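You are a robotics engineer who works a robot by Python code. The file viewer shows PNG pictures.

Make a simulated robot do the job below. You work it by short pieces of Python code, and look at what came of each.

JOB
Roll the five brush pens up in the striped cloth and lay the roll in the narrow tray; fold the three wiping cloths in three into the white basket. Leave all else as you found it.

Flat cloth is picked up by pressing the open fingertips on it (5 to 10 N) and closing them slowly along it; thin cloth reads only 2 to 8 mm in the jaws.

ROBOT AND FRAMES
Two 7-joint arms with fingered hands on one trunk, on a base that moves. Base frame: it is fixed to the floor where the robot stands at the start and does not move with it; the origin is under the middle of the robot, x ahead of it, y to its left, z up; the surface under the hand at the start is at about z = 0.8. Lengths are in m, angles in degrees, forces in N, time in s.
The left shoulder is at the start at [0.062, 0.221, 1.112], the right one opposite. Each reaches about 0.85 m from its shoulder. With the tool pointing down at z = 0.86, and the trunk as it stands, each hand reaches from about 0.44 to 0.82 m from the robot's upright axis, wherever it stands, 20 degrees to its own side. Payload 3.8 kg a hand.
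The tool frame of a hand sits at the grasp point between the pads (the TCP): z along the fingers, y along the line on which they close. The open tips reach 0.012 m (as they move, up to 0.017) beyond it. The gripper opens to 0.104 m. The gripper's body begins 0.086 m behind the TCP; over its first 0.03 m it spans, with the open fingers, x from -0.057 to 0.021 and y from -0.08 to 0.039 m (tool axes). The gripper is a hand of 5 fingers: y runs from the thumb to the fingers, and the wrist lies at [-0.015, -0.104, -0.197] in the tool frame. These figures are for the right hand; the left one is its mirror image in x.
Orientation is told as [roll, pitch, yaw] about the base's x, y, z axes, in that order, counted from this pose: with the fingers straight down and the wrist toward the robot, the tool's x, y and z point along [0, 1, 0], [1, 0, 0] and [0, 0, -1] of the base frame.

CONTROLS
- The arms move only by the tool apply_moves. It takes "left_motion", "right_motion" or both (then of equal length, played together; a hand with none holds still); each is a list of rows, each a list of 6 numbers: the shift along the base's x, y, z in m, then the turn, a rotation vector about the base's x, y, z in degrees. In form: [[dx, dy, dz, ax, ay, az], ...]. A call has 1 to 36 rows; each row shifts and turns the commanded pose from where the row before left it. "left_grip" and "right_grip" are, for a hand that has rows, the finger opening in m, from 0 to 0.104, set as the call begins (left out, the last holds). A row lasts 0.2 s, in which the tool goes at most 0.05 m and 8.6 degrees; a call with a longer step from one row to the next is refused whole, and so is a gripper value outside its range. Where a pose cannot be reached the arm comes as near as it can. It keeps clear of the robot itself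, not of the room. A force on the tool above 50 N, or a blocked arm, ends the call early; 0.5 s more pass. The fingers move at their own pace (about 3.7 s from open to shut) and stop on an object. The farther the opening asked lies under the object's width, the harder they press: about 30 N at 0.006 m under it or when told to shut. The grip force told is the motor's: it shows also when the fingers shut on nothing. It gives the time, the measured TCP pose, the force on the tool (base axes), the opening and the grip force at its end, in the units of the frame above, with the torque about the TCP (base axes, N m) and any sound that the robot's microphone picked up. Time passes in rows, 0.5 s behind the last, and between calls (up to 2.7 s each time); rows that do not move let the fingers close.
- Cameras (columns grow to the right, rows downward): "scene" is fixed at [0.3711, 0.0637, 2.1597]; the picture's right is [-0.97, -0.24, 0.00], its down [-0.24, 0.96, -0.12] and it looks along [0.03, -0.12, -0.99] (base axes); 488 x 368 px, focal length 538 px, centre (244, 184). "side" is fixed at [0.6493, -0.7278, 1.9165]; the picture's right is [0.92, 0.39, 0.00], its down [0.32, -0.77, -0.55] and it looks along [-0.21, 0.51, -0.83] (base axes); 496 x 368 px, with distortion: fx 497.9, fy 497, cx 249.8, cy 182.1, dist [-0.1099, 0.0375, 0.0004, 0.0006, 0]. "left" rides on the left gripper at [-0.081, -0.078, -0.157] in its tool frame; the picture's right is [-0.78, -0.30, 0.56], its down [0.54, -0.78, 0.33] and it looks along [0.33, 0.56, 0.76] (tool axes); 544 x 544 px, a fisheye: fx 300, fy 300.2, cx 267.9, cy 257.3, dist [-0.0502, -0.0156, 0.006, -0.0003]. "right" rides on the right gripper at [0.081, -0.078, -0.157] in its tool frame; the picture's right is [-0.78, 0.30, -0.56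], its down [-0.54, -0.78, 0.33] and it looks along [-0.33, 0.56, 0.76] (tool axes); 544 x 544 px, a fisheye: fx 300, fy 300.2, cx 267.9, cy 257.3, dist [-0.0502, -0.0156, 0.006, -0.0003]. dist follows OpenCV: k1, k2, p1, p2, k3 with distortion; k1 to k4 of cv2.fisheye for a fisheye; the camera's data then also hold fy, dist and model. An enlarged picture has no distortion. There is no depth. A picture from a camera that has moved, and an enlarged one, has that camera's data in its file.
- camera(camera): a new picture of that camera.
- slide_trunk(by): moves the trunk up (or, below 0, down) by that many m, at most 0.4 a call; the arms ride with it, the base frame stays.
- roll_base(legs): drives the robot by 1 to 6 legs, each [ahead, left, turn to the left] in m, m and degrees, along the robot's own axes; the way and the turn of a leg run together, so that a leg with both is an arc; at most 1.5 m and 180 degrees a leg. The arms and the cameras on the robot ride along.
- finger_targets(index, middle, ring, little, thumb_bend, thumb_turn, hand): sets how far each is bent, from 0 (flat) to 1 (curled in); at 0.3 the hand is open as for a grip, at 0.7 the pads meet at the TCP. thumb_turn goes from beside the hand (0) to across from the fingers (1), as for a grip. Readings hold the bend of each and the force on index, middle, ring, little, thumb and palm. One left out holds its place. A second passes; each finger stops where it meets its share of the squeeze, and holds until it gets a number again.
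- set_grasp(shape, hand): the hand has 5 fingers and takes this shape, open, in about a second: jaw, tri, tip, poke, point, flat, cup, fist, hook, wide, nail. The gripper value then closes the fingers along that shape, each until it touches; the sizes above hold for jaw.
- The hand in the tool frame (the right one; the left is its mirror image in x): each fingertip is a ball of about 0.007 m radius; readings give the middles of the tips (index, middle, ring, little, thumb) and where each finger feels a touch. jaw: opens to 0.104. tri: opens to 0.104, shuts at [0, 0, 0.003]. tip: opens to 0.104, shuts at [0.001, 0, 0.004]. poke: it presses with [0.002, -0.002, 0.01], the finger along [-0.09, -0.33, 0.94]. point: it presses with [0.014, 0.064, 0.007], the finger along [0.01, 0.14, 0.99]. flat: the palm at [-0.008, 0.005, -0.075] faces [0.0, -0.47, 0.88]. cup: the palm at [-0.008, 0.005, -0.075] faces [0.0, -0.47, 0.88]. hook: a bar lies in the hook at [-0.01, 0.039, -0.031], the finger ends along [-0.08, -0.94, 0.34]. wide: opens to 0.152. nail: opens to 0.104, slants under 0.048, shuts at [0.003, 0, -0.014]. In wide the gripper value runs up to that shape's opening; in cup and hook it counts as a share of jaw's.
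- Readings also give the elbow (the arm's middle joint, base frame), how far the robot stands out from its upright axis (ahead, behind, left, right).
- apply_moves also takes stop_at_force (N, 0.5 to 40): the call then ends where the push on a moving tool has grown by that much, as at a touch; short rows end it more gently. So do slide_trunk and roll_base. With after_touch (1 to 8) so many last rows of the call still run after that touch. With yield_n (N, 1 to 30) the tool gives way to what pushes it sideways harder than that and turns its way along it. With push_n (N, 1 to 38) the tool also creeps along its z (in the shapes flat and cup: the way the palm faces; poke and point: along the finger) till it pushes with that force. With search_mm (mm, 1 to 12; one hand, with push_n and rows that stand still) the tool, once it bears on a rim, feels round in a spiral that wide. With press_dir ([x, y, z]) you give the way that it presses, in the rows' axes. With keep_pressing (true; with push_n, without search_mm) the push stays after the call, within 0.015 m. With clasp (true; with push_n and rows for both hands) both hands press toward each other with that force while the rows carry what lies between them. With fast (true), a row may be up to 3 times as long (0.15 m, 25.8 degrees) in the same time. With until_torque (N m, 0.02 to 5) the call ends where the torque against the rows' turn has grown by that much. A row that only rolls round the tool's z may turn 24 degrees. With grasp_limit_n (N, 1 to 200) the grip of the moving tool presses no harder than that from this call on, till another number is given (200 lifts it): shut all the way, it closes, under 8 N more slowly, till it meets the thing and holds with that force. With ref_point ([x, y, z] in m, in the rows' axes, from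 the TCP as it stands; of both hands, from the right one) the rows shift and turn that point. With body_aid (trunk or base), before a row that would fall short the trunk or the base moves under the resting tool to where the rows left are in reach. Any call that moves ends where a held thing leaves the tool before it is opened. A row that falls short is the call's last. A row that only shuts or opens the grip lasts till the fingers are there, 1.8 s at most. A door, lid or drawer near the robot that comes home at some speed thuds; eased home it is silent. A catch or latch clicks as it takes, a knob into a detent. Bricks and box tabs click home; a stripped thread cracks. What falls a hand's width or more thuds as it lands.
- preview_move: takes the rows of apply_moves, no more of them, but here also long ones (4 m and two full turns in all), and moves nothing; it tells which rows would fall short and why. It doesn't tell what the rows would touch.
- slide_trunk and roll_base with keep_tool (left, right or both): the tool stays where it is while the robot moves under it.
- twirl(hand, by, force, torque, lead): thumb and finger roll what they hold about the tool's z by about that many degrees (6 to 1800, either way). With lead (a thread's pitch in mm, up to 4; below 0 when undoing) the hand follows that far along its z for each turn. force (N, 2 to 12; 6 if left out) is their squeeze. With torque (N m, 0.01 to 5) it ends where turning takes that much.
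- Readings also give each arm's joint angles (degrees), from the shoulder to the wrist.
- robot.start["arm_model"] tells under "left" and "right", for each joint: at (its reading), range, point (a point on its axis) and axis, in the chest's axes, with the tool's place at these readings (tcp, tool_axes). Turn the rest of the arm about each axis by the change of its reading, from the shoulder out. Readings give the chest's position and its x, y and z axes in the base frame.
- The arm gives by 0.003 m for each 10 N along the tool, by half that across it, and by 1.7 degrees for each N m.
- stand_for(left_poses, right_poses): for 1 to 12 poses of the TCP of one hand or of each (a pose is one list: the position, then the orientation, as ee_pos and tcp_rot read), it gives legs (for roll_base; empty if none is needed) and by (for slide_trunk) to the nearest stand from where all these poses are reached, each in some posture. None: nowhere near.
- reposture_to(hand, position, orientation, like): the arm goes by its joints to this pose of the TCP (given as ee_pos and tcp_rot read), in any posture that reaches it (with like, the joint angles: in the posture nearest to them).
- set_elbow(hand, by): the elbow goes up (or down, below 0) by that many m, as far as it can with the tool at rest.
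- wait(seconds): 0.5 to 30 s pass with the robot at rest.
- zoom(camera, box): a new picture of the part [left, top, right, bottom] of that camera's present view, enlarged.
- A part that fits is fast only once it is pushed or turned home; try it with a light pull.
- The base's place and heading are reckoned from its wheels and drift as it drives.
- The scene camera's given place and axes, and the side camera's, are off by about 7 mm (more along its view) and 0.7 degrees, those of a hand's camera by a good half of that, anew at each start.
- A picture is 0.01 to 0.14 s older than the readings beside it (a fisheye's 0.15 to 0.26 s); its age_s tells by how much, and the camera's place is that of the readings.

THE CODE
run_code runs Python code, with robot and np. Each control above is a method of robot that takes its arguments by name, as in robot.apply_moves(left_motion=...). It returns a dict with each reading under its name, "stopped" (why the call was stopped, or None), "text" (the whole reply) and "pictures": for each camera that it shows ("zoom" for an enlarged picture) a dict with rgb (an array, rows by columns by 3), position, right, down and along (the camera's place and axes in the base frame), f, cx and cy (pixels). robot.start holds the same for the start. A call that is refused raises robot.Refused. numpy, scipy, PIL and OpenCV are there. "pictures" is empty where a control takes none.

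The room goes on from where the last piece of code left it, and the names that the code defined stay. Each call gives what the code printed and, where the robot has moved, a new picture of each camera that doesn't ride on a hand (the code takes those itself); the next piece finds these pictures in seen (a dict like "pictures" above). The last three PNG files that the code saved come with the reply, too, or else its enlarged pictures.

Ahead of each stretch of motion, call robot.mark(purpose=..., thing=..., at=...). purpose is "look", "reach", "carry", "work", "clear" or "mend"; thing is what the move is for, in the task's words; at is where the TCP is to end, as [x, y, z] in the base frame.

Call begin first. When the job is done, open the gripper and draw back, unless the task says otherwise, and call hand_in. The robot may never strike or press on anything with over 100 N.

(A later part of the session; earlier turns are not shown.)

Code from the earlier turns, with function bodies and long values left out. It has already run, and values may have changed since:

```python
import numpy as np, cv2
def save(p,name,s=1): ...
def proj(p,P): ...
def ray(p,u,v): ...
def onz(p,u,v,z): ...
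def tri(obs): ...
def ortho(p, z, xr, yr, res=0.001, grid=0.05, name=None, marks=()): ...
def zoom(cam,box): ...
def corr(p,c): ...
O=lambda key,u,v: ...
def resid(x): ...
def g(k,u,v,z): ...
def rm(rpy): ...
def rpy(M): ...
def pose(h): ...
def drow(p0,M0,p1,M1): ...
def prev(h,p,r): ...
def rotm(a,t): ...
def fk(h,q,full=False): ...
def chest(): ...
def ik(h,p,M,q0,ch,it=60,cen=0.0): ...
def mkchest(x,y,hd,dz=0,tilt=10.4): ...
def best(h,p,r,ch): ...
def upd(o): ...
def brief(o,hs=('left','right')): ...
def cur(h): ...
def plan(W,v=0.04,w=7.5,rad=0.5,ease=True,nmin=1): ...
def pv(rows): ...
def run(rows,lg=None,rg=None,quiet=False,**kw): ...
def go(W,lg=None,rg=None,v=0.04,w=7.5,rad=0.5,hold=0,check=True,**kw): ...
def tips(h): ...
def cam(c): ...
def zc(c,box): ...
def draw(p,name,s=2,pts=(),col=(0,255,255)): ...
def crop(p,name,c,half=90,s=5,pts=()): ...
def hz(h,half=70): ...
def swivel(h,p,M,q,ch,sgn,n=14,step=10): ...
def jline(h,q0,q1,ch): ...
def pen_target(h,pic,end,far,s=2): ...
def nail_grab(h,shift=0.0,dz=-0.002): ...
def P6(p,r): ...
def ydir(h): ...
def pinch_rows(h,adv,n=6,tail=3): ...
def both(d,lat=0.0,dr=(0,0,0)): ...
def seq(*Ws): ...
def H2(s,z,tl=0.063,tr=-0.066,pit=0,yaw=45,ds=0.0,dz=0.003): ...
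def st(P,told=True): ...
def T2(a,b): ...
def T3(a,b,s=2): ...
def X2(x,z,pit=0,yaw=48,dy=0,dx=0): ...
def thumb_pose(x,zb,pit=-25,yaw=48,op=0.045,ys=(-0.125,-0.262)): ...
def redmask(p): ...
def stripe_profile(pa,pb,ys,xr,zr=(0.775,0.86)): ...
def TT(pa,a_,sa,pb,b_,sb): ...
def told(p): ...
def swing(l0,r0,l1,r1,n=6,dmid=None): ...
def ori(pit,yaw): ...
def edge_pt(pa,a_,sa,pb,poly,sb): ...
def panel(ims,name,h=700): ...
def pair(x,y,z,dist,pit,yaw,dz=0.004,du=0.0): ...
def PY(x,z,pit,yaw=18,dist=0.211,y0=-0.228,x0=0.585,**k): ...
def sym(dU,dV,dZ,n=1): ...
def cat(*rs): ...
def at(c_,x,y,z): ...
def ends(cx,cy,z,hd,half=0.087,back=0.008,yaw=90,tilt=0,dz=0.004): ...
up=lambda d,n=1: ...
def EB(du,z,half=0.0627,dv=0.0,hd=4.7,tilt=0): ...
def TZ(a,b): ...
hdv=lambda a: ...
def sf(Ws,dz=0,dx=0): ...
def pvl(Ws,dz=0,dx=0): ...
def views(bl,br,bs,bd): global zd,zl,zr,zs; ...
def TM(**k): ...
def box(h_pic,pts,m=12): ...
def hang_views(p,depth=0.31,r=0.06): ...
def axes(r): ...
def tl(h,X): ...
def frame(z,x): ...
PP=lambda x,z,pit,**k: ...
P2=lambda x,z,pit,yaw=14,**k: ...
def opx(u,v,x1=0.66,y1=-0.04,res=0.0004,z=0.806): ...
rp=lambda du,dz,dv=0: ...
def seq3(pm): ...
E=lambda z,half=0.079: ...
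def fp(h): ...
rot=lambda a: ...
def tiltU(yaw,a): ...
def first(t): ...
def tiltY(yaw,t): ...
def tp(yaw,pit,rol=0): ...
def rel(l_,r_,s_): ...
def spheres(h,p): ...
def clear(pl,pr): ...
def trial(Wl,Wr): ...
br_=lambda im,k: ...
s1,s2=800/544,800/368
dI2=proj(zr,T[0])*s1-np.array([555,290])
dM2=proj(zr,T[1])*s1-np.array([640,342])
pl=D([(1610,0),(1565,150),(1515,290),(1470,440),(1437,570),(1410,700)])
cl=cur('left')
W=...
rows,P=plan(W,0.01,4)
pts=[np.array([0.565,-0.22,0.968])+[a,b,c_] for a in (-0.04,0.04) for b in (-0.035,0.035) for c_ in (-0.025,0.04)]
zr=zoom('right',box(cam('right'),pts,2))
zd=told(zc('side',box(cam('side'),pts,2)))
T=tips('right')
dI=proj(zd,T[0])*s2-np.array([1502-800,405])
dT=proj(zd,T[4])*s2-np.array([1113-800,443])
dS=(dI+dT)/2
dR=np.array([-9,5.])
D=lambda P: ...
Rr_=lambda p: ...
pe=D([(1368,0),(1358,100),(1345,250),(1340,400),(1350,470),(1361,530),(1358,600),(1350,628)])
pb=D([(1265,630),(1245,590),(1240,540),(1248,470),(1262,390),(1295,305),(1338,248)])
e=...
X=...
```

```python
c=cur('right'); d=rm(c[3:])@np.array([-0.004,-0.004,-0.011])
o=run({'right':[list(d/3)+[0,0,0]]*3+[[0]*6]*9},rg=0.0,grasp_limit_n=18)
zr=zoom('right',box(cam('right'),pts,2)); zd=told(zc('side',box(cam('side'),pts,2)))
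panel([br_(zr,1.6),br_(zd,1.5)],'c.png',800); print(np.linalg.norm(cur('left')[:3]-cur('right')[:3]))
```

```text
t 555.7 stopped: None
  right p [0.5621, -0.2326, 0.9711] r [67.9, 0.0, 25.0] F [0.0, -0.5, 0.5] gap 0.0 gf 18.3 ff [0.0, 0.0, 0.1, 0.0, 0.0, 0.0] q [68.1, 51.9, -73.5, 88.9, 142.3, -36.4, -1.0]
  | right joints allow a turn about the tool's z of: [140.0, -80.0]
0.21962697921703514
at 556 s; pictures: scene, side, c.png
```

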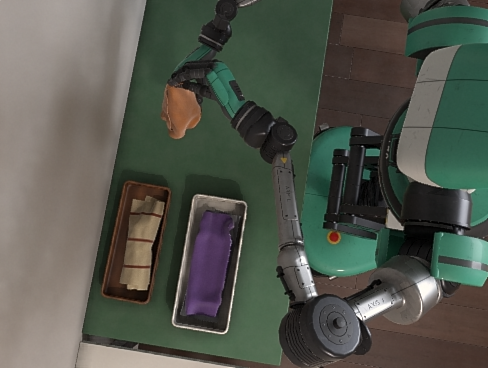

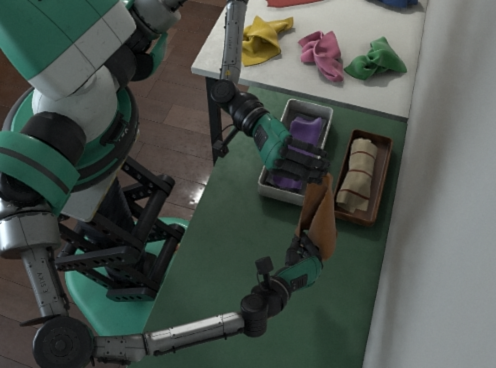

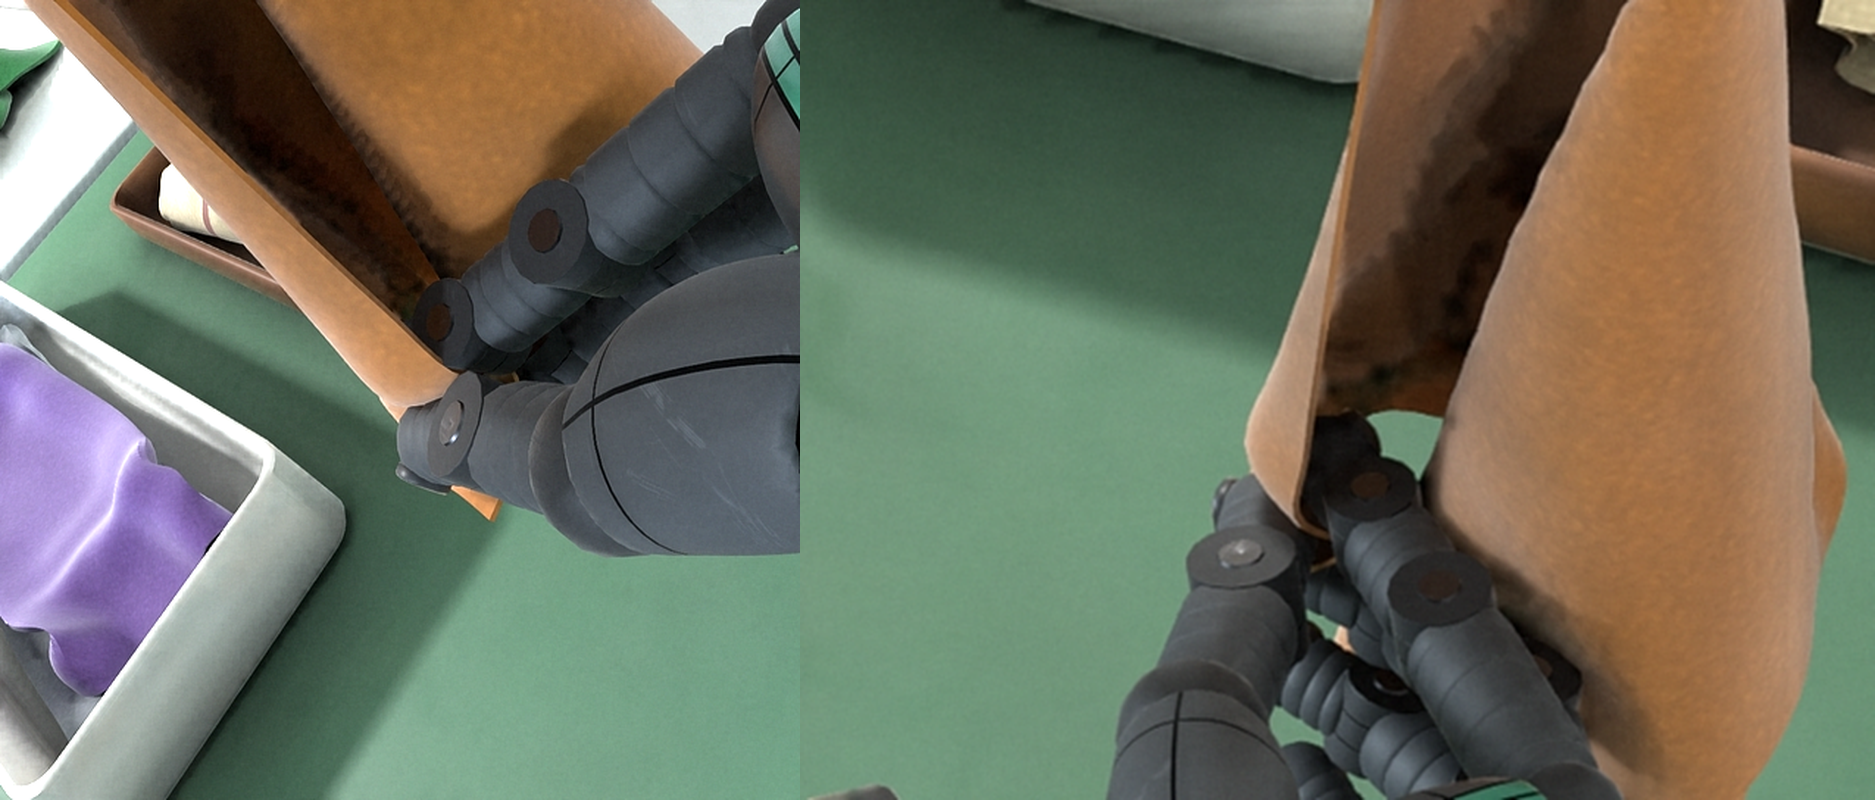

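```python
PAIR=pair(0.585,-0.228,1.08,0.208,-15,18)
l0,r0=cur('left'),cur('right')
W=swing(l0,r0,PAIR['left'],PAIR['right'],n=8,dmid=0.008)
W=trial(W['left'],W['right'])
DIST=0.22
PP=lambda x,z,pit,**k:PY(x,z,pit,dist=DIST,**{'y0':-0.233,**k})
Ws=[{h:W[h][i] for h in W} for i in range(8)]+[PP(0.592,1.024,-15),PP(0.552,0.993,-15),PP(0.422,0.868,-5),PP(0.455,0.864,10,yaw=10),PP(0.478,0.845,22,yaw=3),PP(0.477,0.824,22,yaw=3),PP(0.52,0.832,18,yaw=3)]
print(pvl(Ws).split('\n')[0]); print([round(clear(w['left'],w['right']),3) for w in Ws])
```

```text
12 clear 0.046 dist 0.204-0.220 every row is in reach
every row is in reach
[np.float64(0.117), np.float64(0.118), np.float64(0.121), np.float64(0.126), np.float64(0.11), np.float64(0.087), np.float64(0.066), np.float64(0.046), np.float64(0.058), np.float64(0.058), np.float64(0.058), np.float64(0.032), np.float64(0.011), np.float64(0.011), np.float64(0.011)]
at 559 s; pictures: scene, side
```

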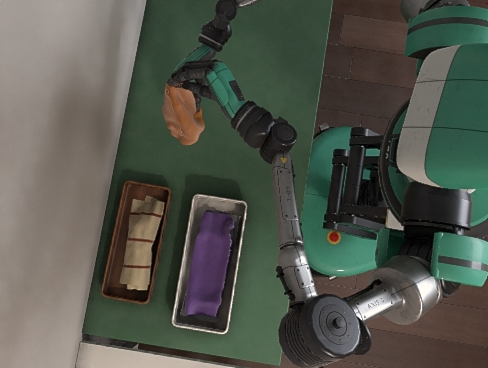

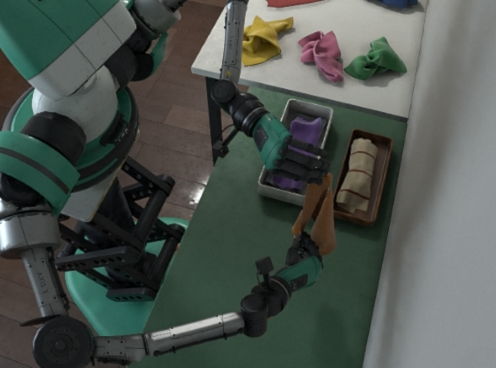

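```python
for h in W:
    for i,p in enumerate(W[h]): p[2]+=0.018*np.sin(np.pi*(i+1)/8)
robot.mark(purpose='work',thing='orange wiping cloth',at=[float(v) for v in PAIR['right'][:3]])
o=go(W,v=0.028,w=6,hold=2)
m=(cur('left')[:3]+cur('right')[:3])/2
hang_views(m,depth=0.26,r=0.13)
```

```text
preview 16 rows: every row is in reach
t 563.1 stopped: None
  left p [0.5769, -0.1244, 1.0838] r [5.1, -14.0, -13.8] F [0.2, 0.5, -1.2] gap 0.0 gf 17.9 ff [0.0, 0.1, 0.0, 0.0, 0.0, 0.1] q [135.0, 35.8, -118.9, 109.9, 67.3, -50.5, 67.4]
  right p [0.5932, -0.3321, 1.08] r [-4.8, -14.5, 23.4] F [-0.3, -0.5, -0.6] gap 0.0 gf 18.1 ff [0.0, 0.0, 0.0, 0.1, 0.0, 0.1] q [109.7, 59.6, -91.3, 115.2, 62.1, -59.3, 45.3]
  | left joints allow a turn about the tool's z of: [190.0, -140.0] / right joints allow a turn about the tool's z of: [140.0, -190.0]
at 564 s; pictures: scene, side, a.png, b.png
```

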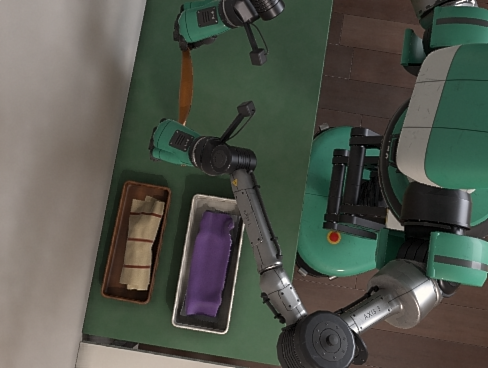

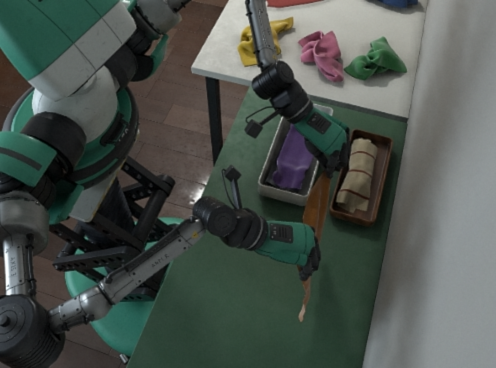

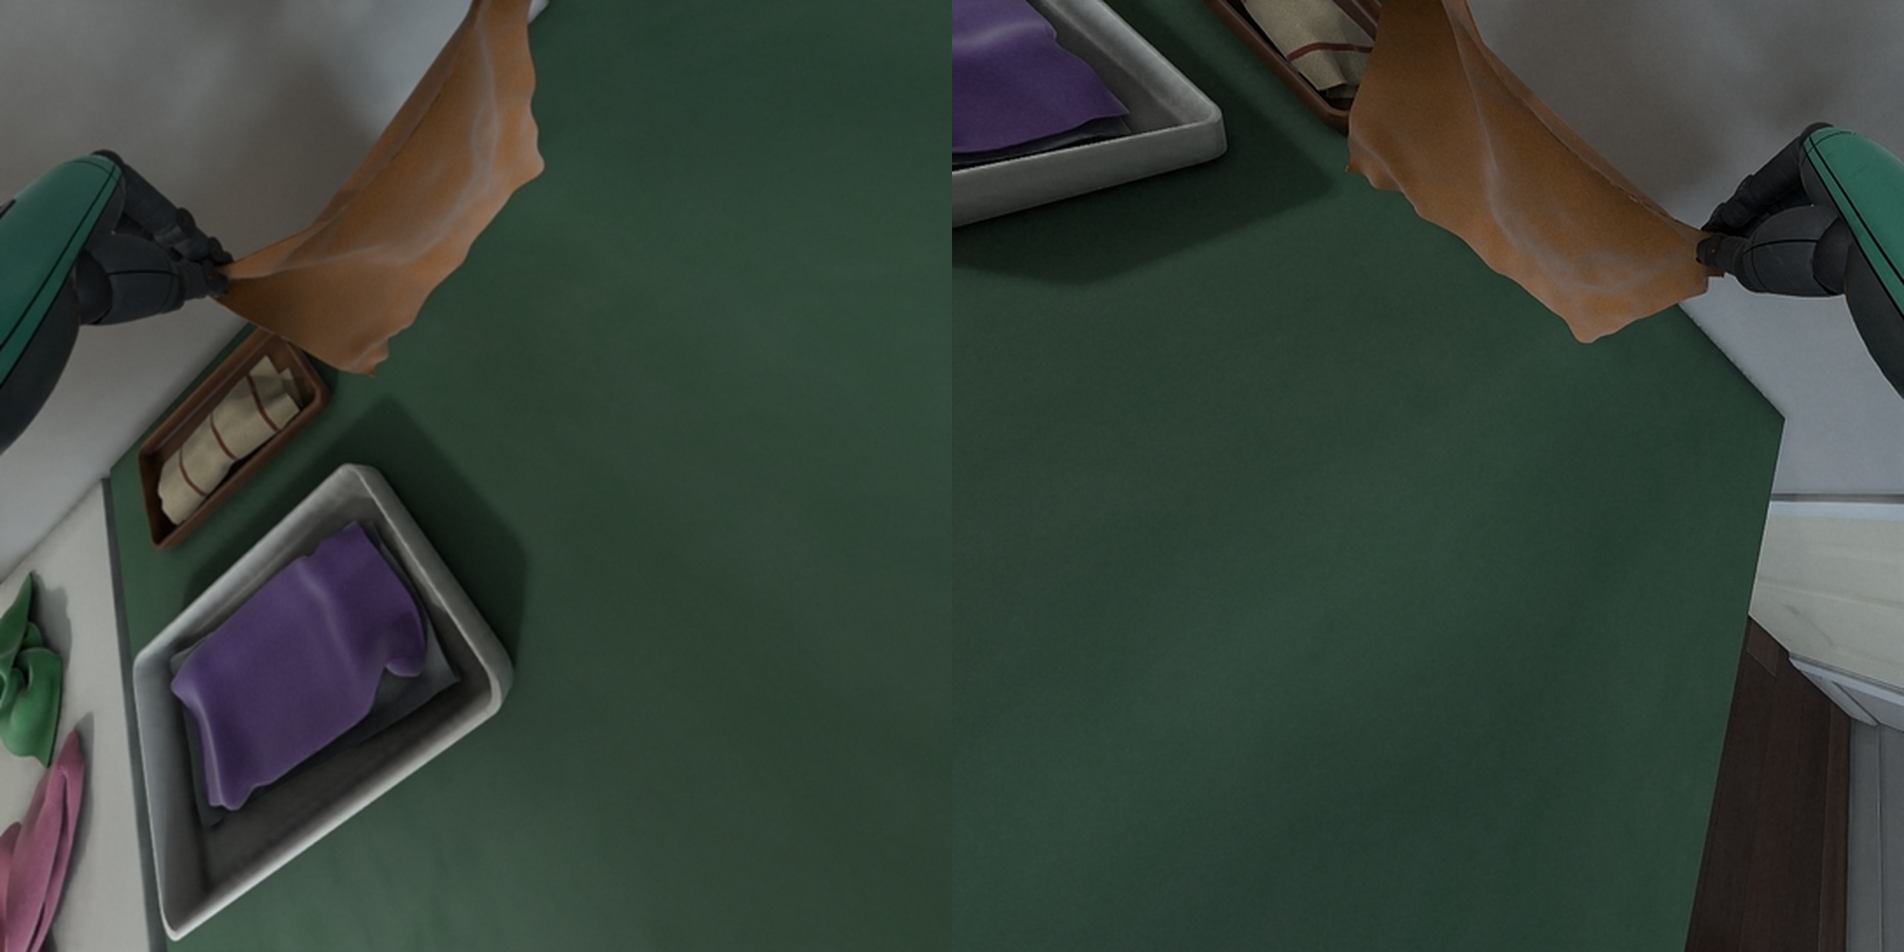

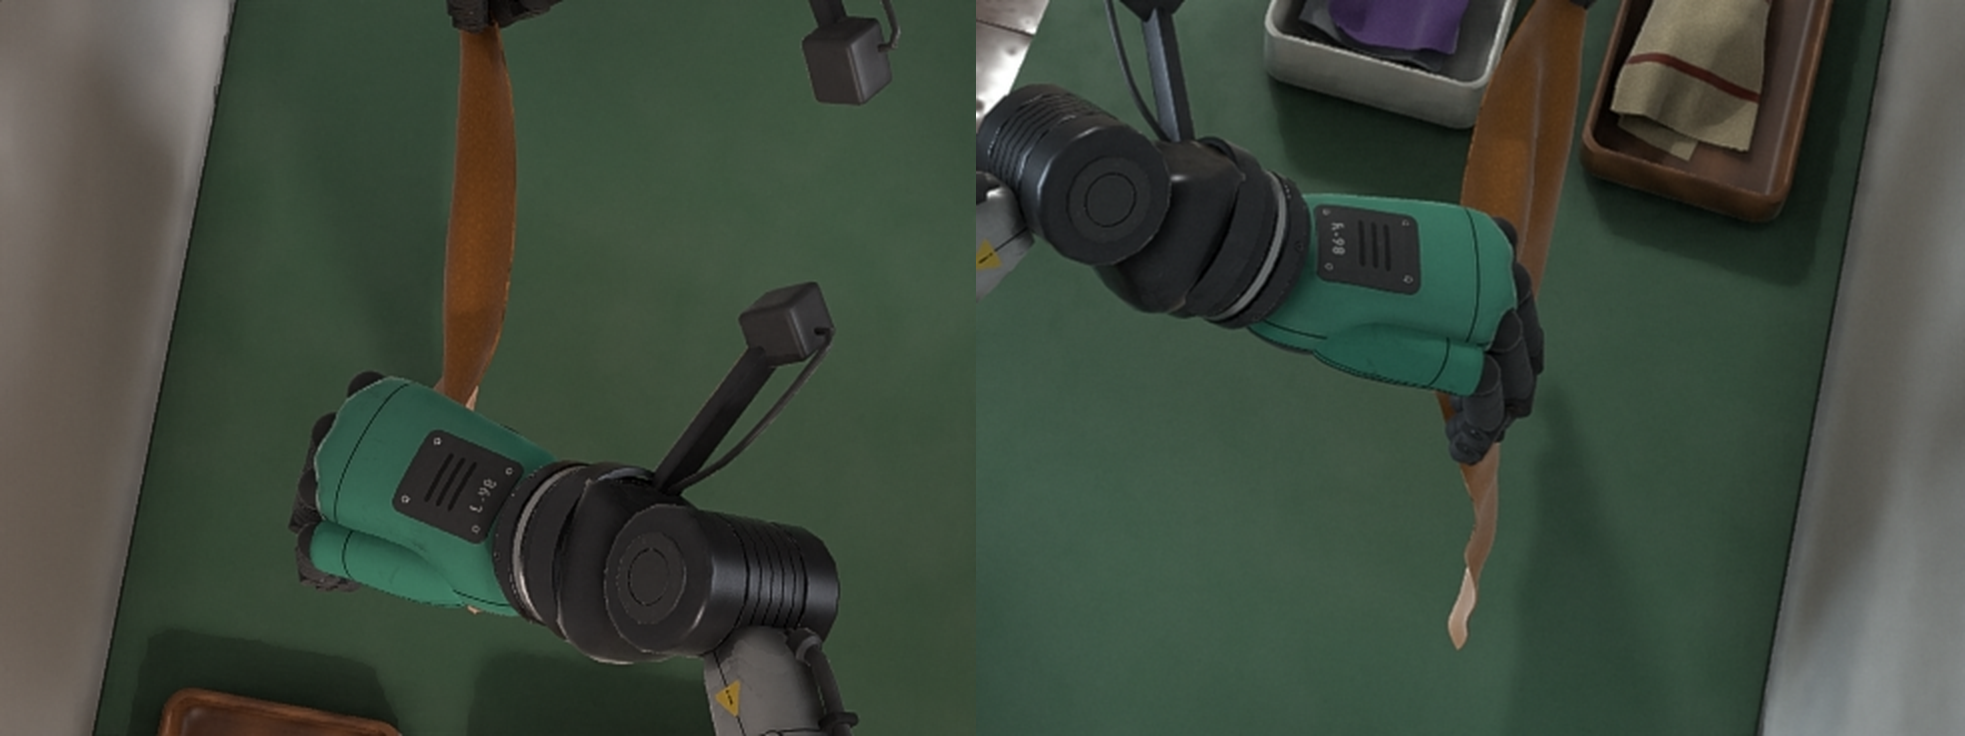

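```python
o=upd(robot.wait(seconds=2))
pl_=[np.array([0.58,-0.11,0.85])+[a,b,c_] for a in (-0.03,0.03) for b in (-0.03,0.03) for c_ in (-0.02,0.05)]
pr_=[np.array([0.6,-0.345,0.85])+[a,b,c_] for a in (-0.03,0.03) for b in (-0.03,0.03) for c_ in (-0.02,0.05)]
a1=zoom('left',box(cam('left'),pl_,2)); a2=zoom('right',box(cam('right'),pl_,2)); a3=zoom('left',box(cam('left'),pr_,2)); a4=zoom('right',box(cam('right'),pr_,2))
panel([br_(a,1.6) for a in (a1,a2,a3,a4)],'a.png',480)
d1=told(zc('side',box(cam('side'),pr_,2))); panel([br_(d1,1.5)],'b.png',736)
```

```text
at 566 s; pictures: scene, side, a.png, b.png
```

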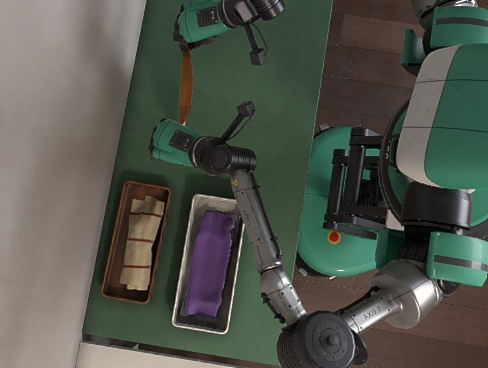

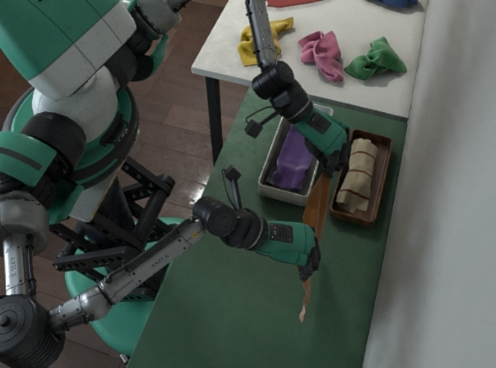

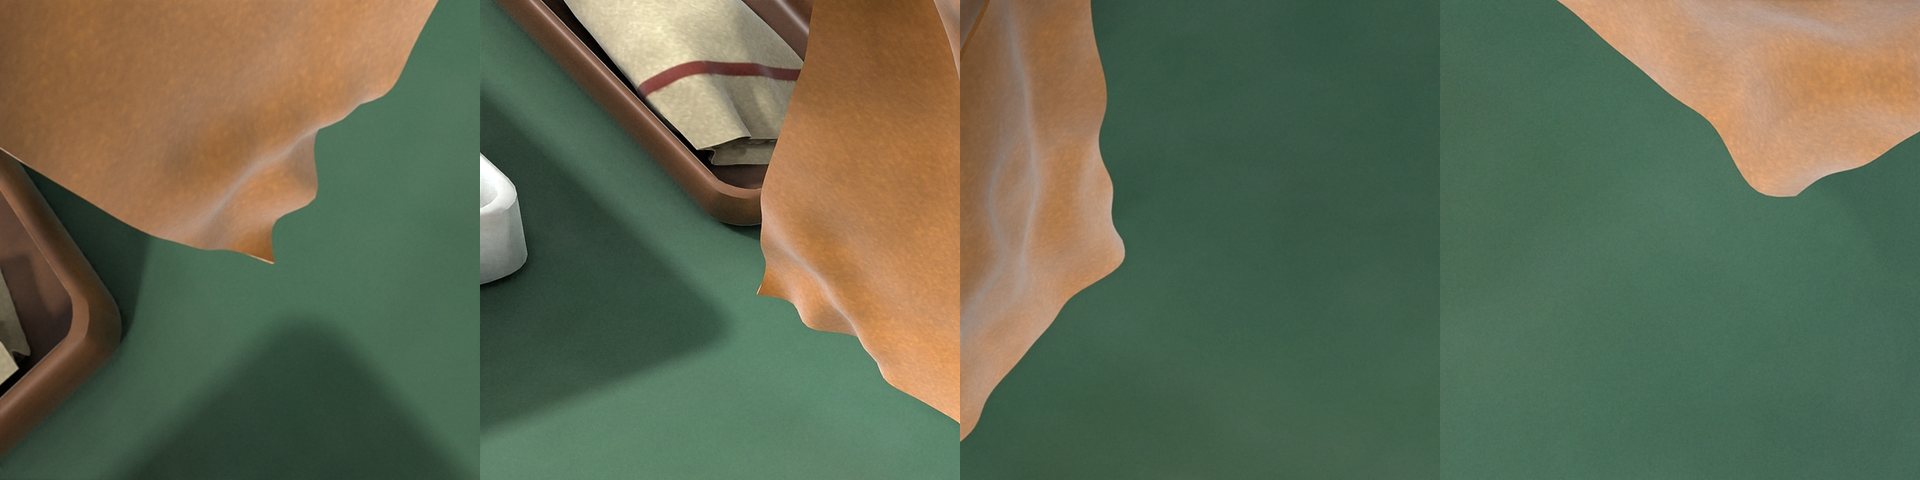

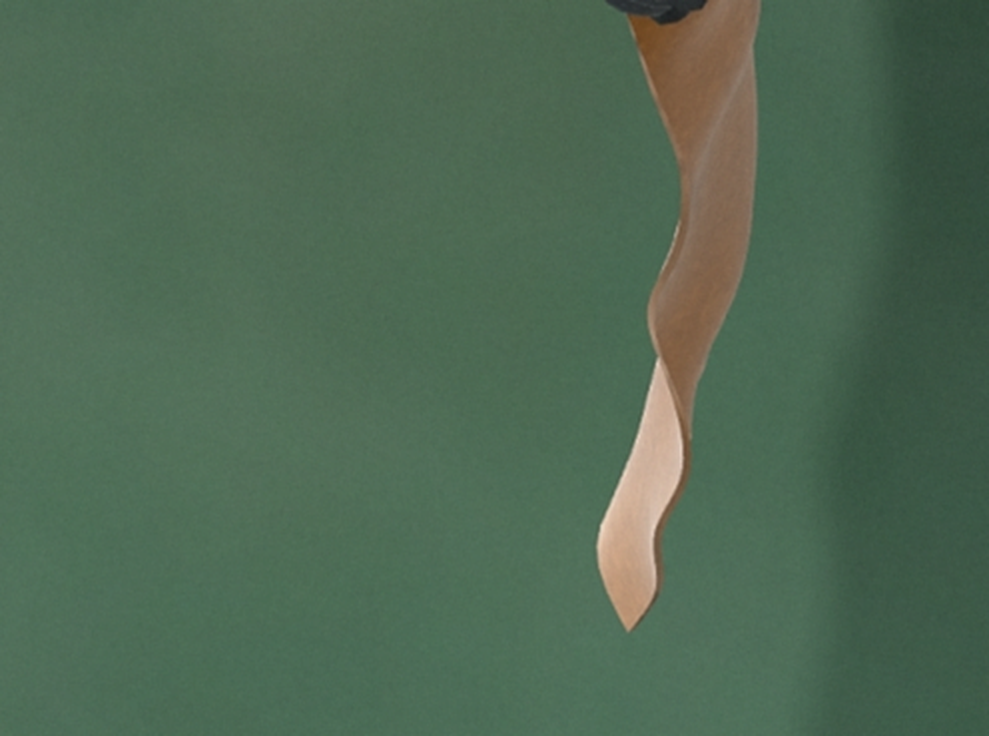

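```python
DIST=0.2195
PP=lambda x,z,pit,**k:PY(x,z,pit,dist=DIST,**{'y0':-0.233,**k})
robot.mark(purpose='work',thing='orange wiping cloth',at=[float(v) for v in PP(0.422,0.868,-5)['right'][:3]])
o=go(seq(PP(0.600,1.028,-15),PP(0.556,0.993,-15),PP(0.422,0.868,-5)),v=0.022,hold=1)
sc=told(zc('scene',[150,40,320,210]))
im=ortho(sc,0.803,(0.36,0.66),(-0.41,-0.06),res=0.0004,grid=0.02,name='b.png')
l=zoom('left',[170,120,430,380]); r=zoom('right',[110,120,370,380]); panel([br_(l,1.4),br_(r,1.4)],'a.png',800)
```

```text
preview 16 rows: every row is in reach
t 570.0 stopped: None
  left p [0.4132, -0.1368, 0.8723] r [1.4, -4.6, -13.4] F [0.2, -0.3, -1.2] gap 0.0 gf 17.8 ff [0.1, 0.0, 0.1, 0.0, 0.0, 0.0] q [110.9, 40.2, -126.2, 134.8, 31.4, -62.3, 97.7]
  right p [0.4315, -0.355, 0.8682] r [-1.9, -4.6, 22.5] F [-0.1, 0.5, -0.4] gap 0.0 gf 18.1 ff [0.1, 0.0, 0.0, 0.0, 0.0, 0.1] q [90.1, 74.4, -109.1, 140.1, 28.4, -55.1, 68.3]
  | left joints allow a turn about the tool's z of: [50.0, -90.0] / right joints allow a turn about the tool's z of: [100.0, -230.0]
at 570 s; pictures: scene, side, b.png, a.png
```

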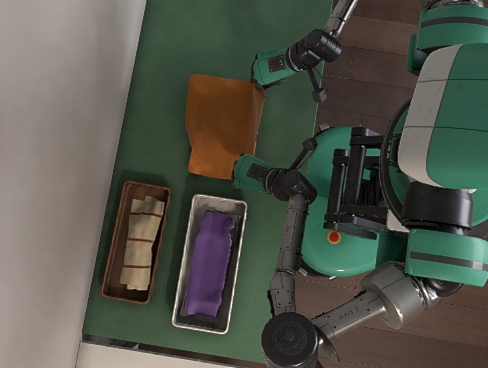

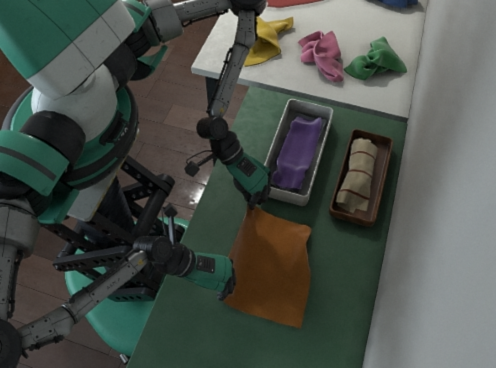

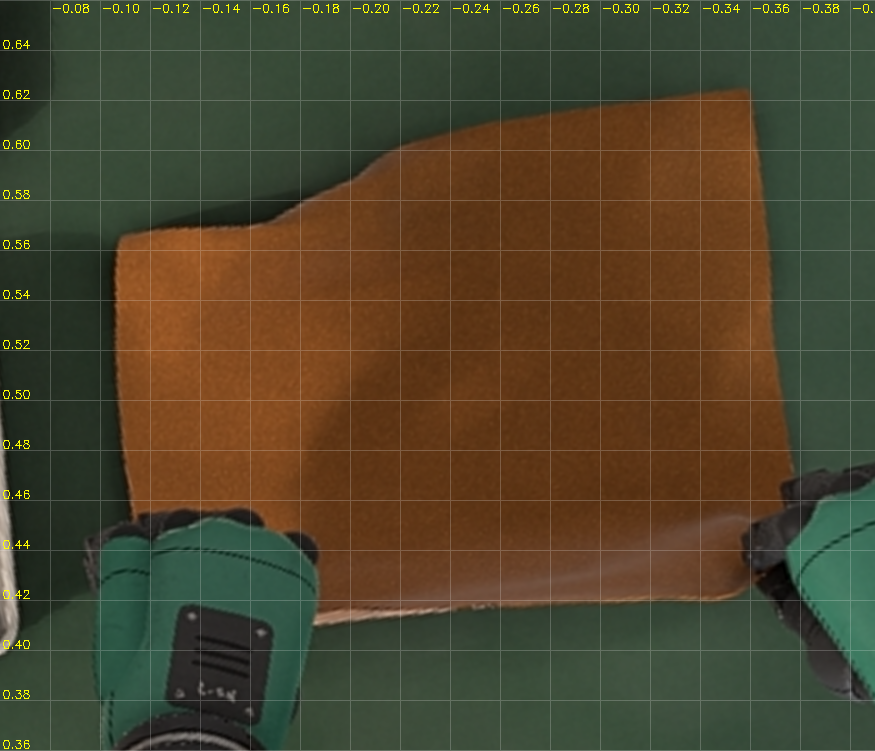

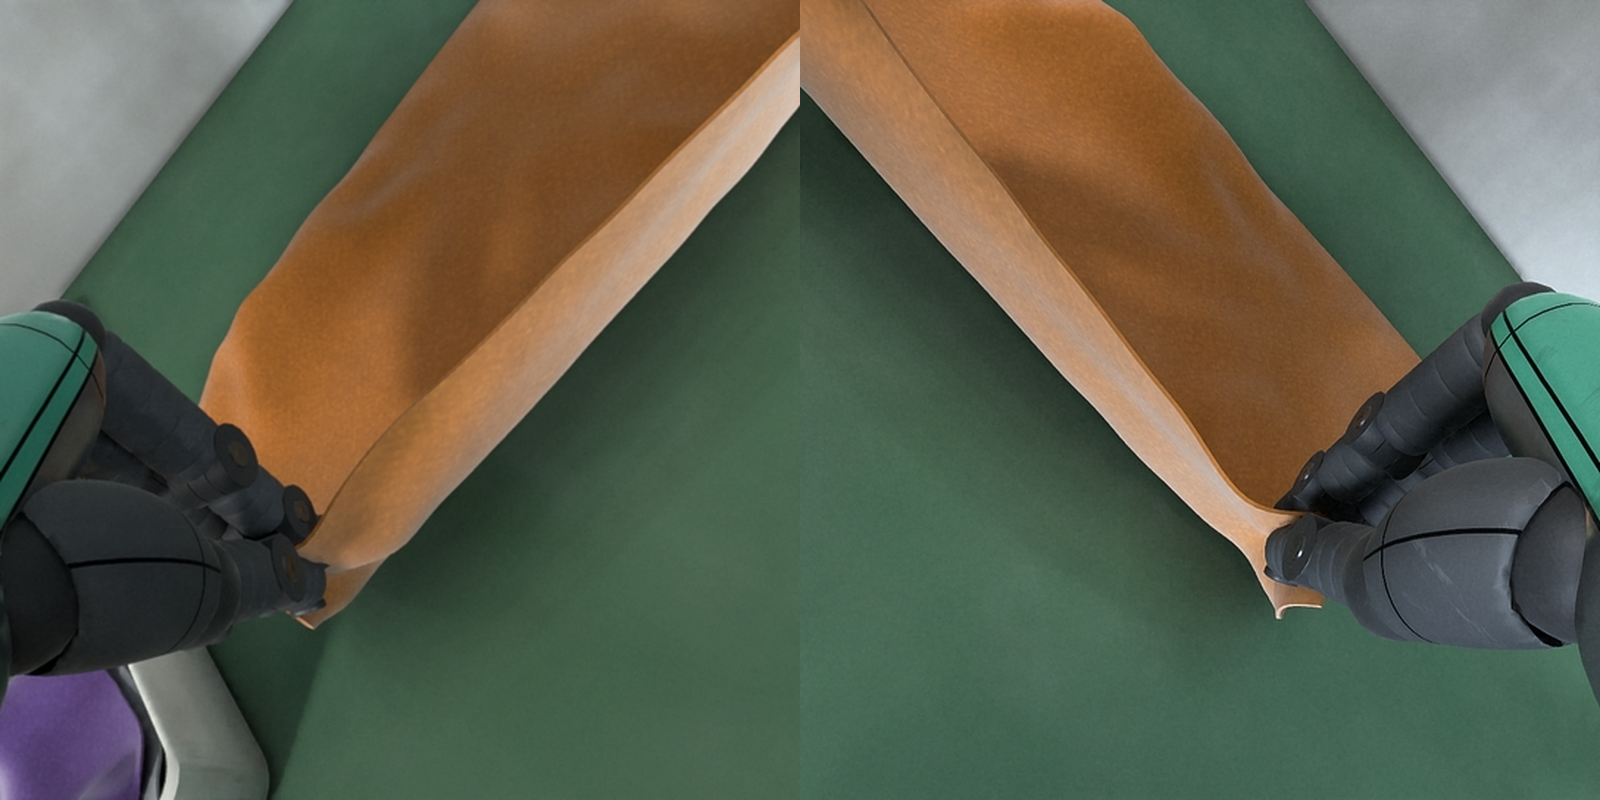

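```python
robot.mark(purpose='mend',thing='orange wiping cloth',at=[float(v) for v in PP(0.655,1.055,-15)['right'][:3]])
print(pvl([PP(0.50,0.98,-12),PP(0.655,1.055,-15),PP(0.65,1.022,-15),PP(0.59,1.02,-15),PP(0.422,0.868,-5)]).split('\n')[0])
o=go(seq(PP(0.51,0.985,-12),PP(0.585,1.06,-15),PP(0.655,1.056,-15)),v=0.024,hold=3)
o=upd(robot.wait(seconds=1.5))
l=zoom('left',[200,150,460,410]); r=zoom('right',[80,150,340,410]); panel([br_(l,1.4),br_(r,1.4)],'a.png',800)
```

```text
every row is in reach
preview 18 rows: every row is in reach
t 573.7 stopped: None
  left p [0.6461, -0.1187, 1.0604] r [5.0, -14.4, -14.3] F [0.7, -3.1, -1.3] gap 0.0 gf 17.9 ff [0.1, 0.0, 0.0, 0.0, 0.0, 0.0] q [125.1, 31.0, -116.2, 94.3, 67.1, -45.5, 58.9]
  right p [0.6636, -0.3359, 1.0566] r [-4.3, -14.2, 23.1] F [-0.8, 3.0, -0.2] gap 0.0 gf 18.5 ff [0.1, 0.1, 0.0, 0.0, 0.0, 0.0] q [106.5, 52.1, -93.0, 98.9, 63.9, -52.0, 38.2]
  | left joints allow a turn about the tool's z of: [100.0, -120.0] / right joints allow a turn about the tool's z of: [150.0, -110.0]
at 576 s; pictures: scene, side, a.png
```

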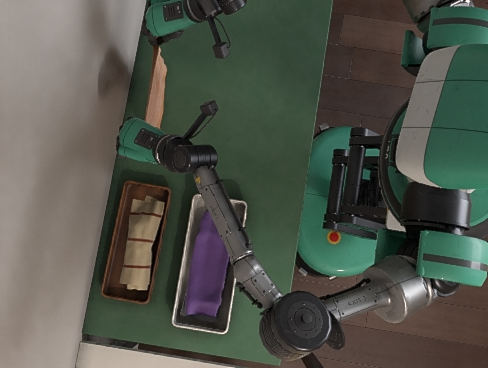

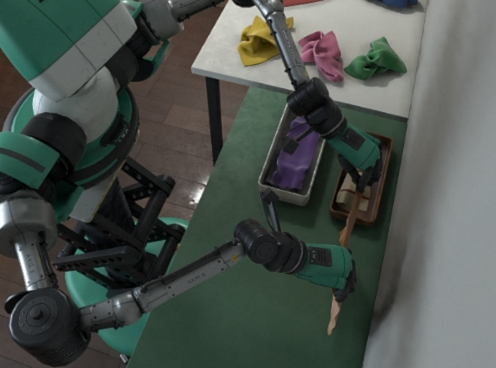

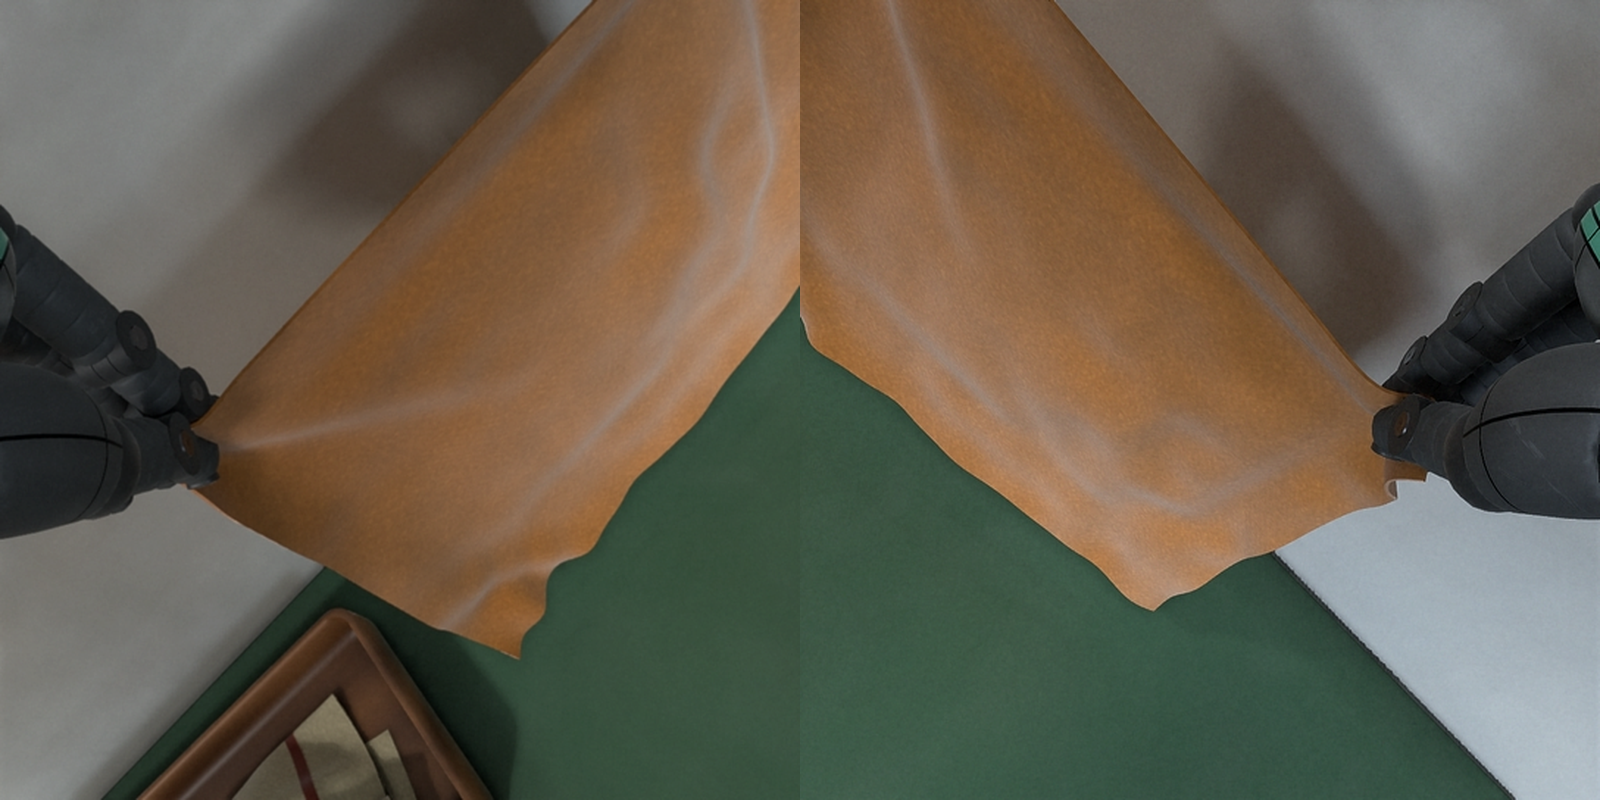

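```python
DIST=0.2185
robot.mark(purpose='work',thing='orange wiping cloth',at=[float(v) for v in PP(0.422,0.868,-5)['right'][:3]])
o=go(seq(PP(0.648,1.027,-15),PP(0.578,1.019,-15)),v=0.02,hold=1)
l=zoom('left',[200,150,460,410]); r=zoom('right',[80,150,340,410]); panel([br_(l,1.4),br_(r,1.4)],'a.png',800)
pl_=[np.array([0.59,-0.13,0.81])+[a,b,c_] for a in (-0.04,0.04) for b in (-0.04,0.04) for c_ in (-0.01,0.04)]
a1=zoom('left',box(cam('left'),pl_,2)); a2=zoom('right',box(cam('right'),pl_,2)); a3=zc('scene',box(cam('scene'),pl_,2)); a4=zc('side',box(cam('side'),pl_,2))
panel([br_(a,1.5) for a in (a1,a2,a3,a4)],'b.png',420)
```

```text
preview 7 rows: every row is in reach
t 577.6 stopped: None
  left p [0.5697, -0.1243, 1.0224] r [4.4, -14.2, -13.9] F [0.6, -2.6, -1.2] gap 0.0 gf 18.6 ff [0.0, 0.0, 0.0, 0.0, 0.0, 0.1] q [126.0, 38.1, -118.1, 113.8, 54.2, -51.1, 74.8]
  right p [0.5873, -0.3432, 1.0197] r [-4.9, -14.3, 23.2] F [-0.8, 3.1, -0.3] gap 0.0 gf 17.9 ff [0.1, 0.0, 0.0, 0.1, 0.0, 0.1] q [104.5, 62.9, -95.3, 118.7, 53.5, -54.3, 49.7]
  | left joints allow a turn about the tool's z of: [30.0, -130.0] / right joints allow a turn about the tool's z of: [130.0, -200.0]
at 578 s; pictures: scene, side, a.png, b.png
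```

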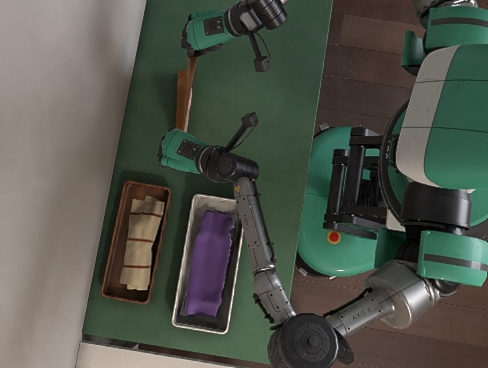

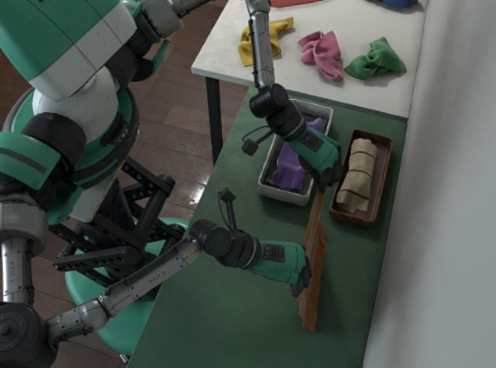

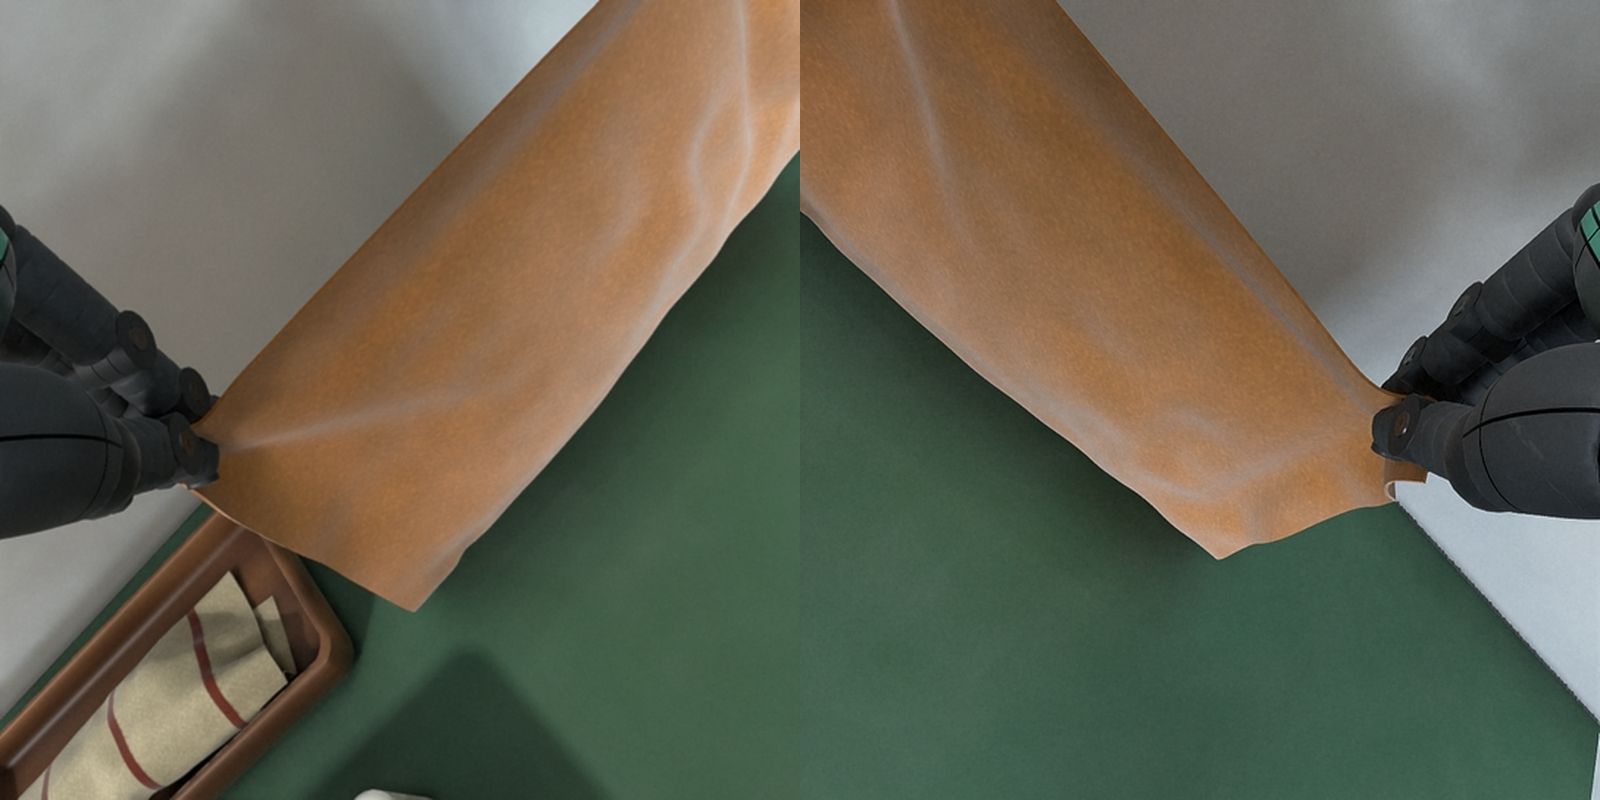

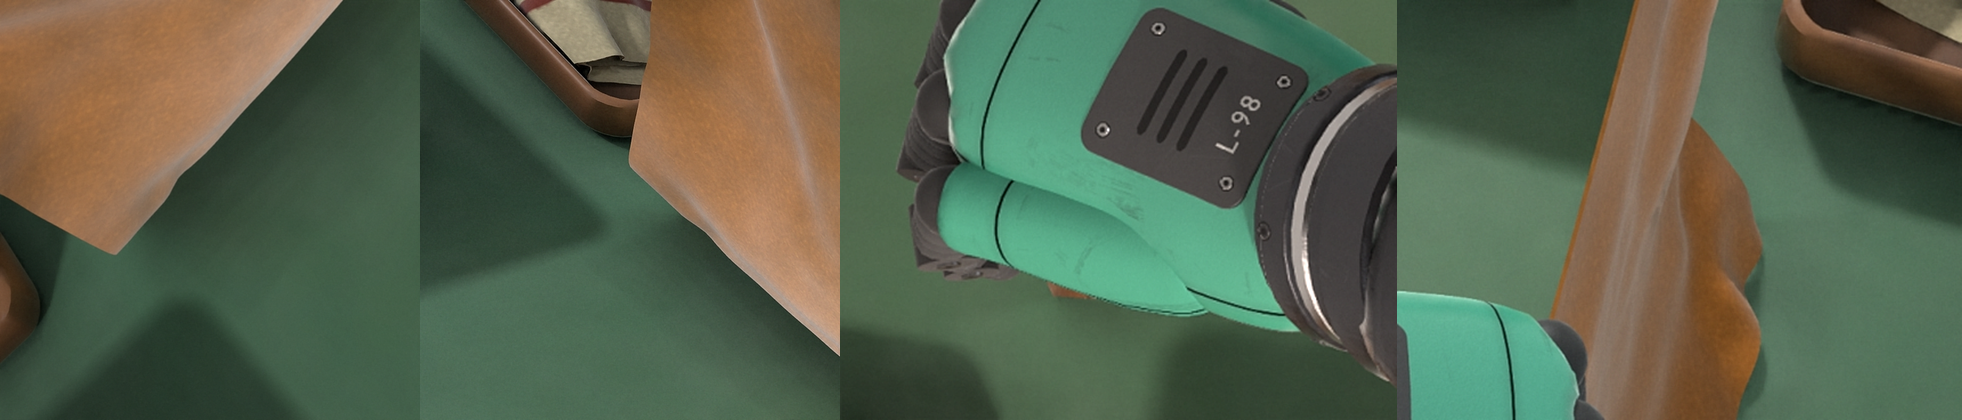

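```python
pl_=[np.array([0.605,-0.15,0.81])+[a,b,c_] for a in (-0.04,0.04) for b in (-0.06,0.06) for c_ in (-0.01,0.02)]
a3=told(zc('scene',box(cam('scene'),pl_,2))); a4=told(zc('side',box(cam('side'),pl_,2)))
panel([br_(a,1.5) for a in (a3,a4)],'b.png',736)
im=ortho(a4,0.803,(0.54,0.68),(-0.22,-0.08),res=0.0002,grid=0.02,name='a.png')
X,e=TT(a1,(117,255),420/544,a2,(630-420,163),420/544); print(X.round(4),e)
```

```text
[ 0.5827 -0.0995  0.8397] 0.0041
at 578 s; pictures: b.png, a.png
```

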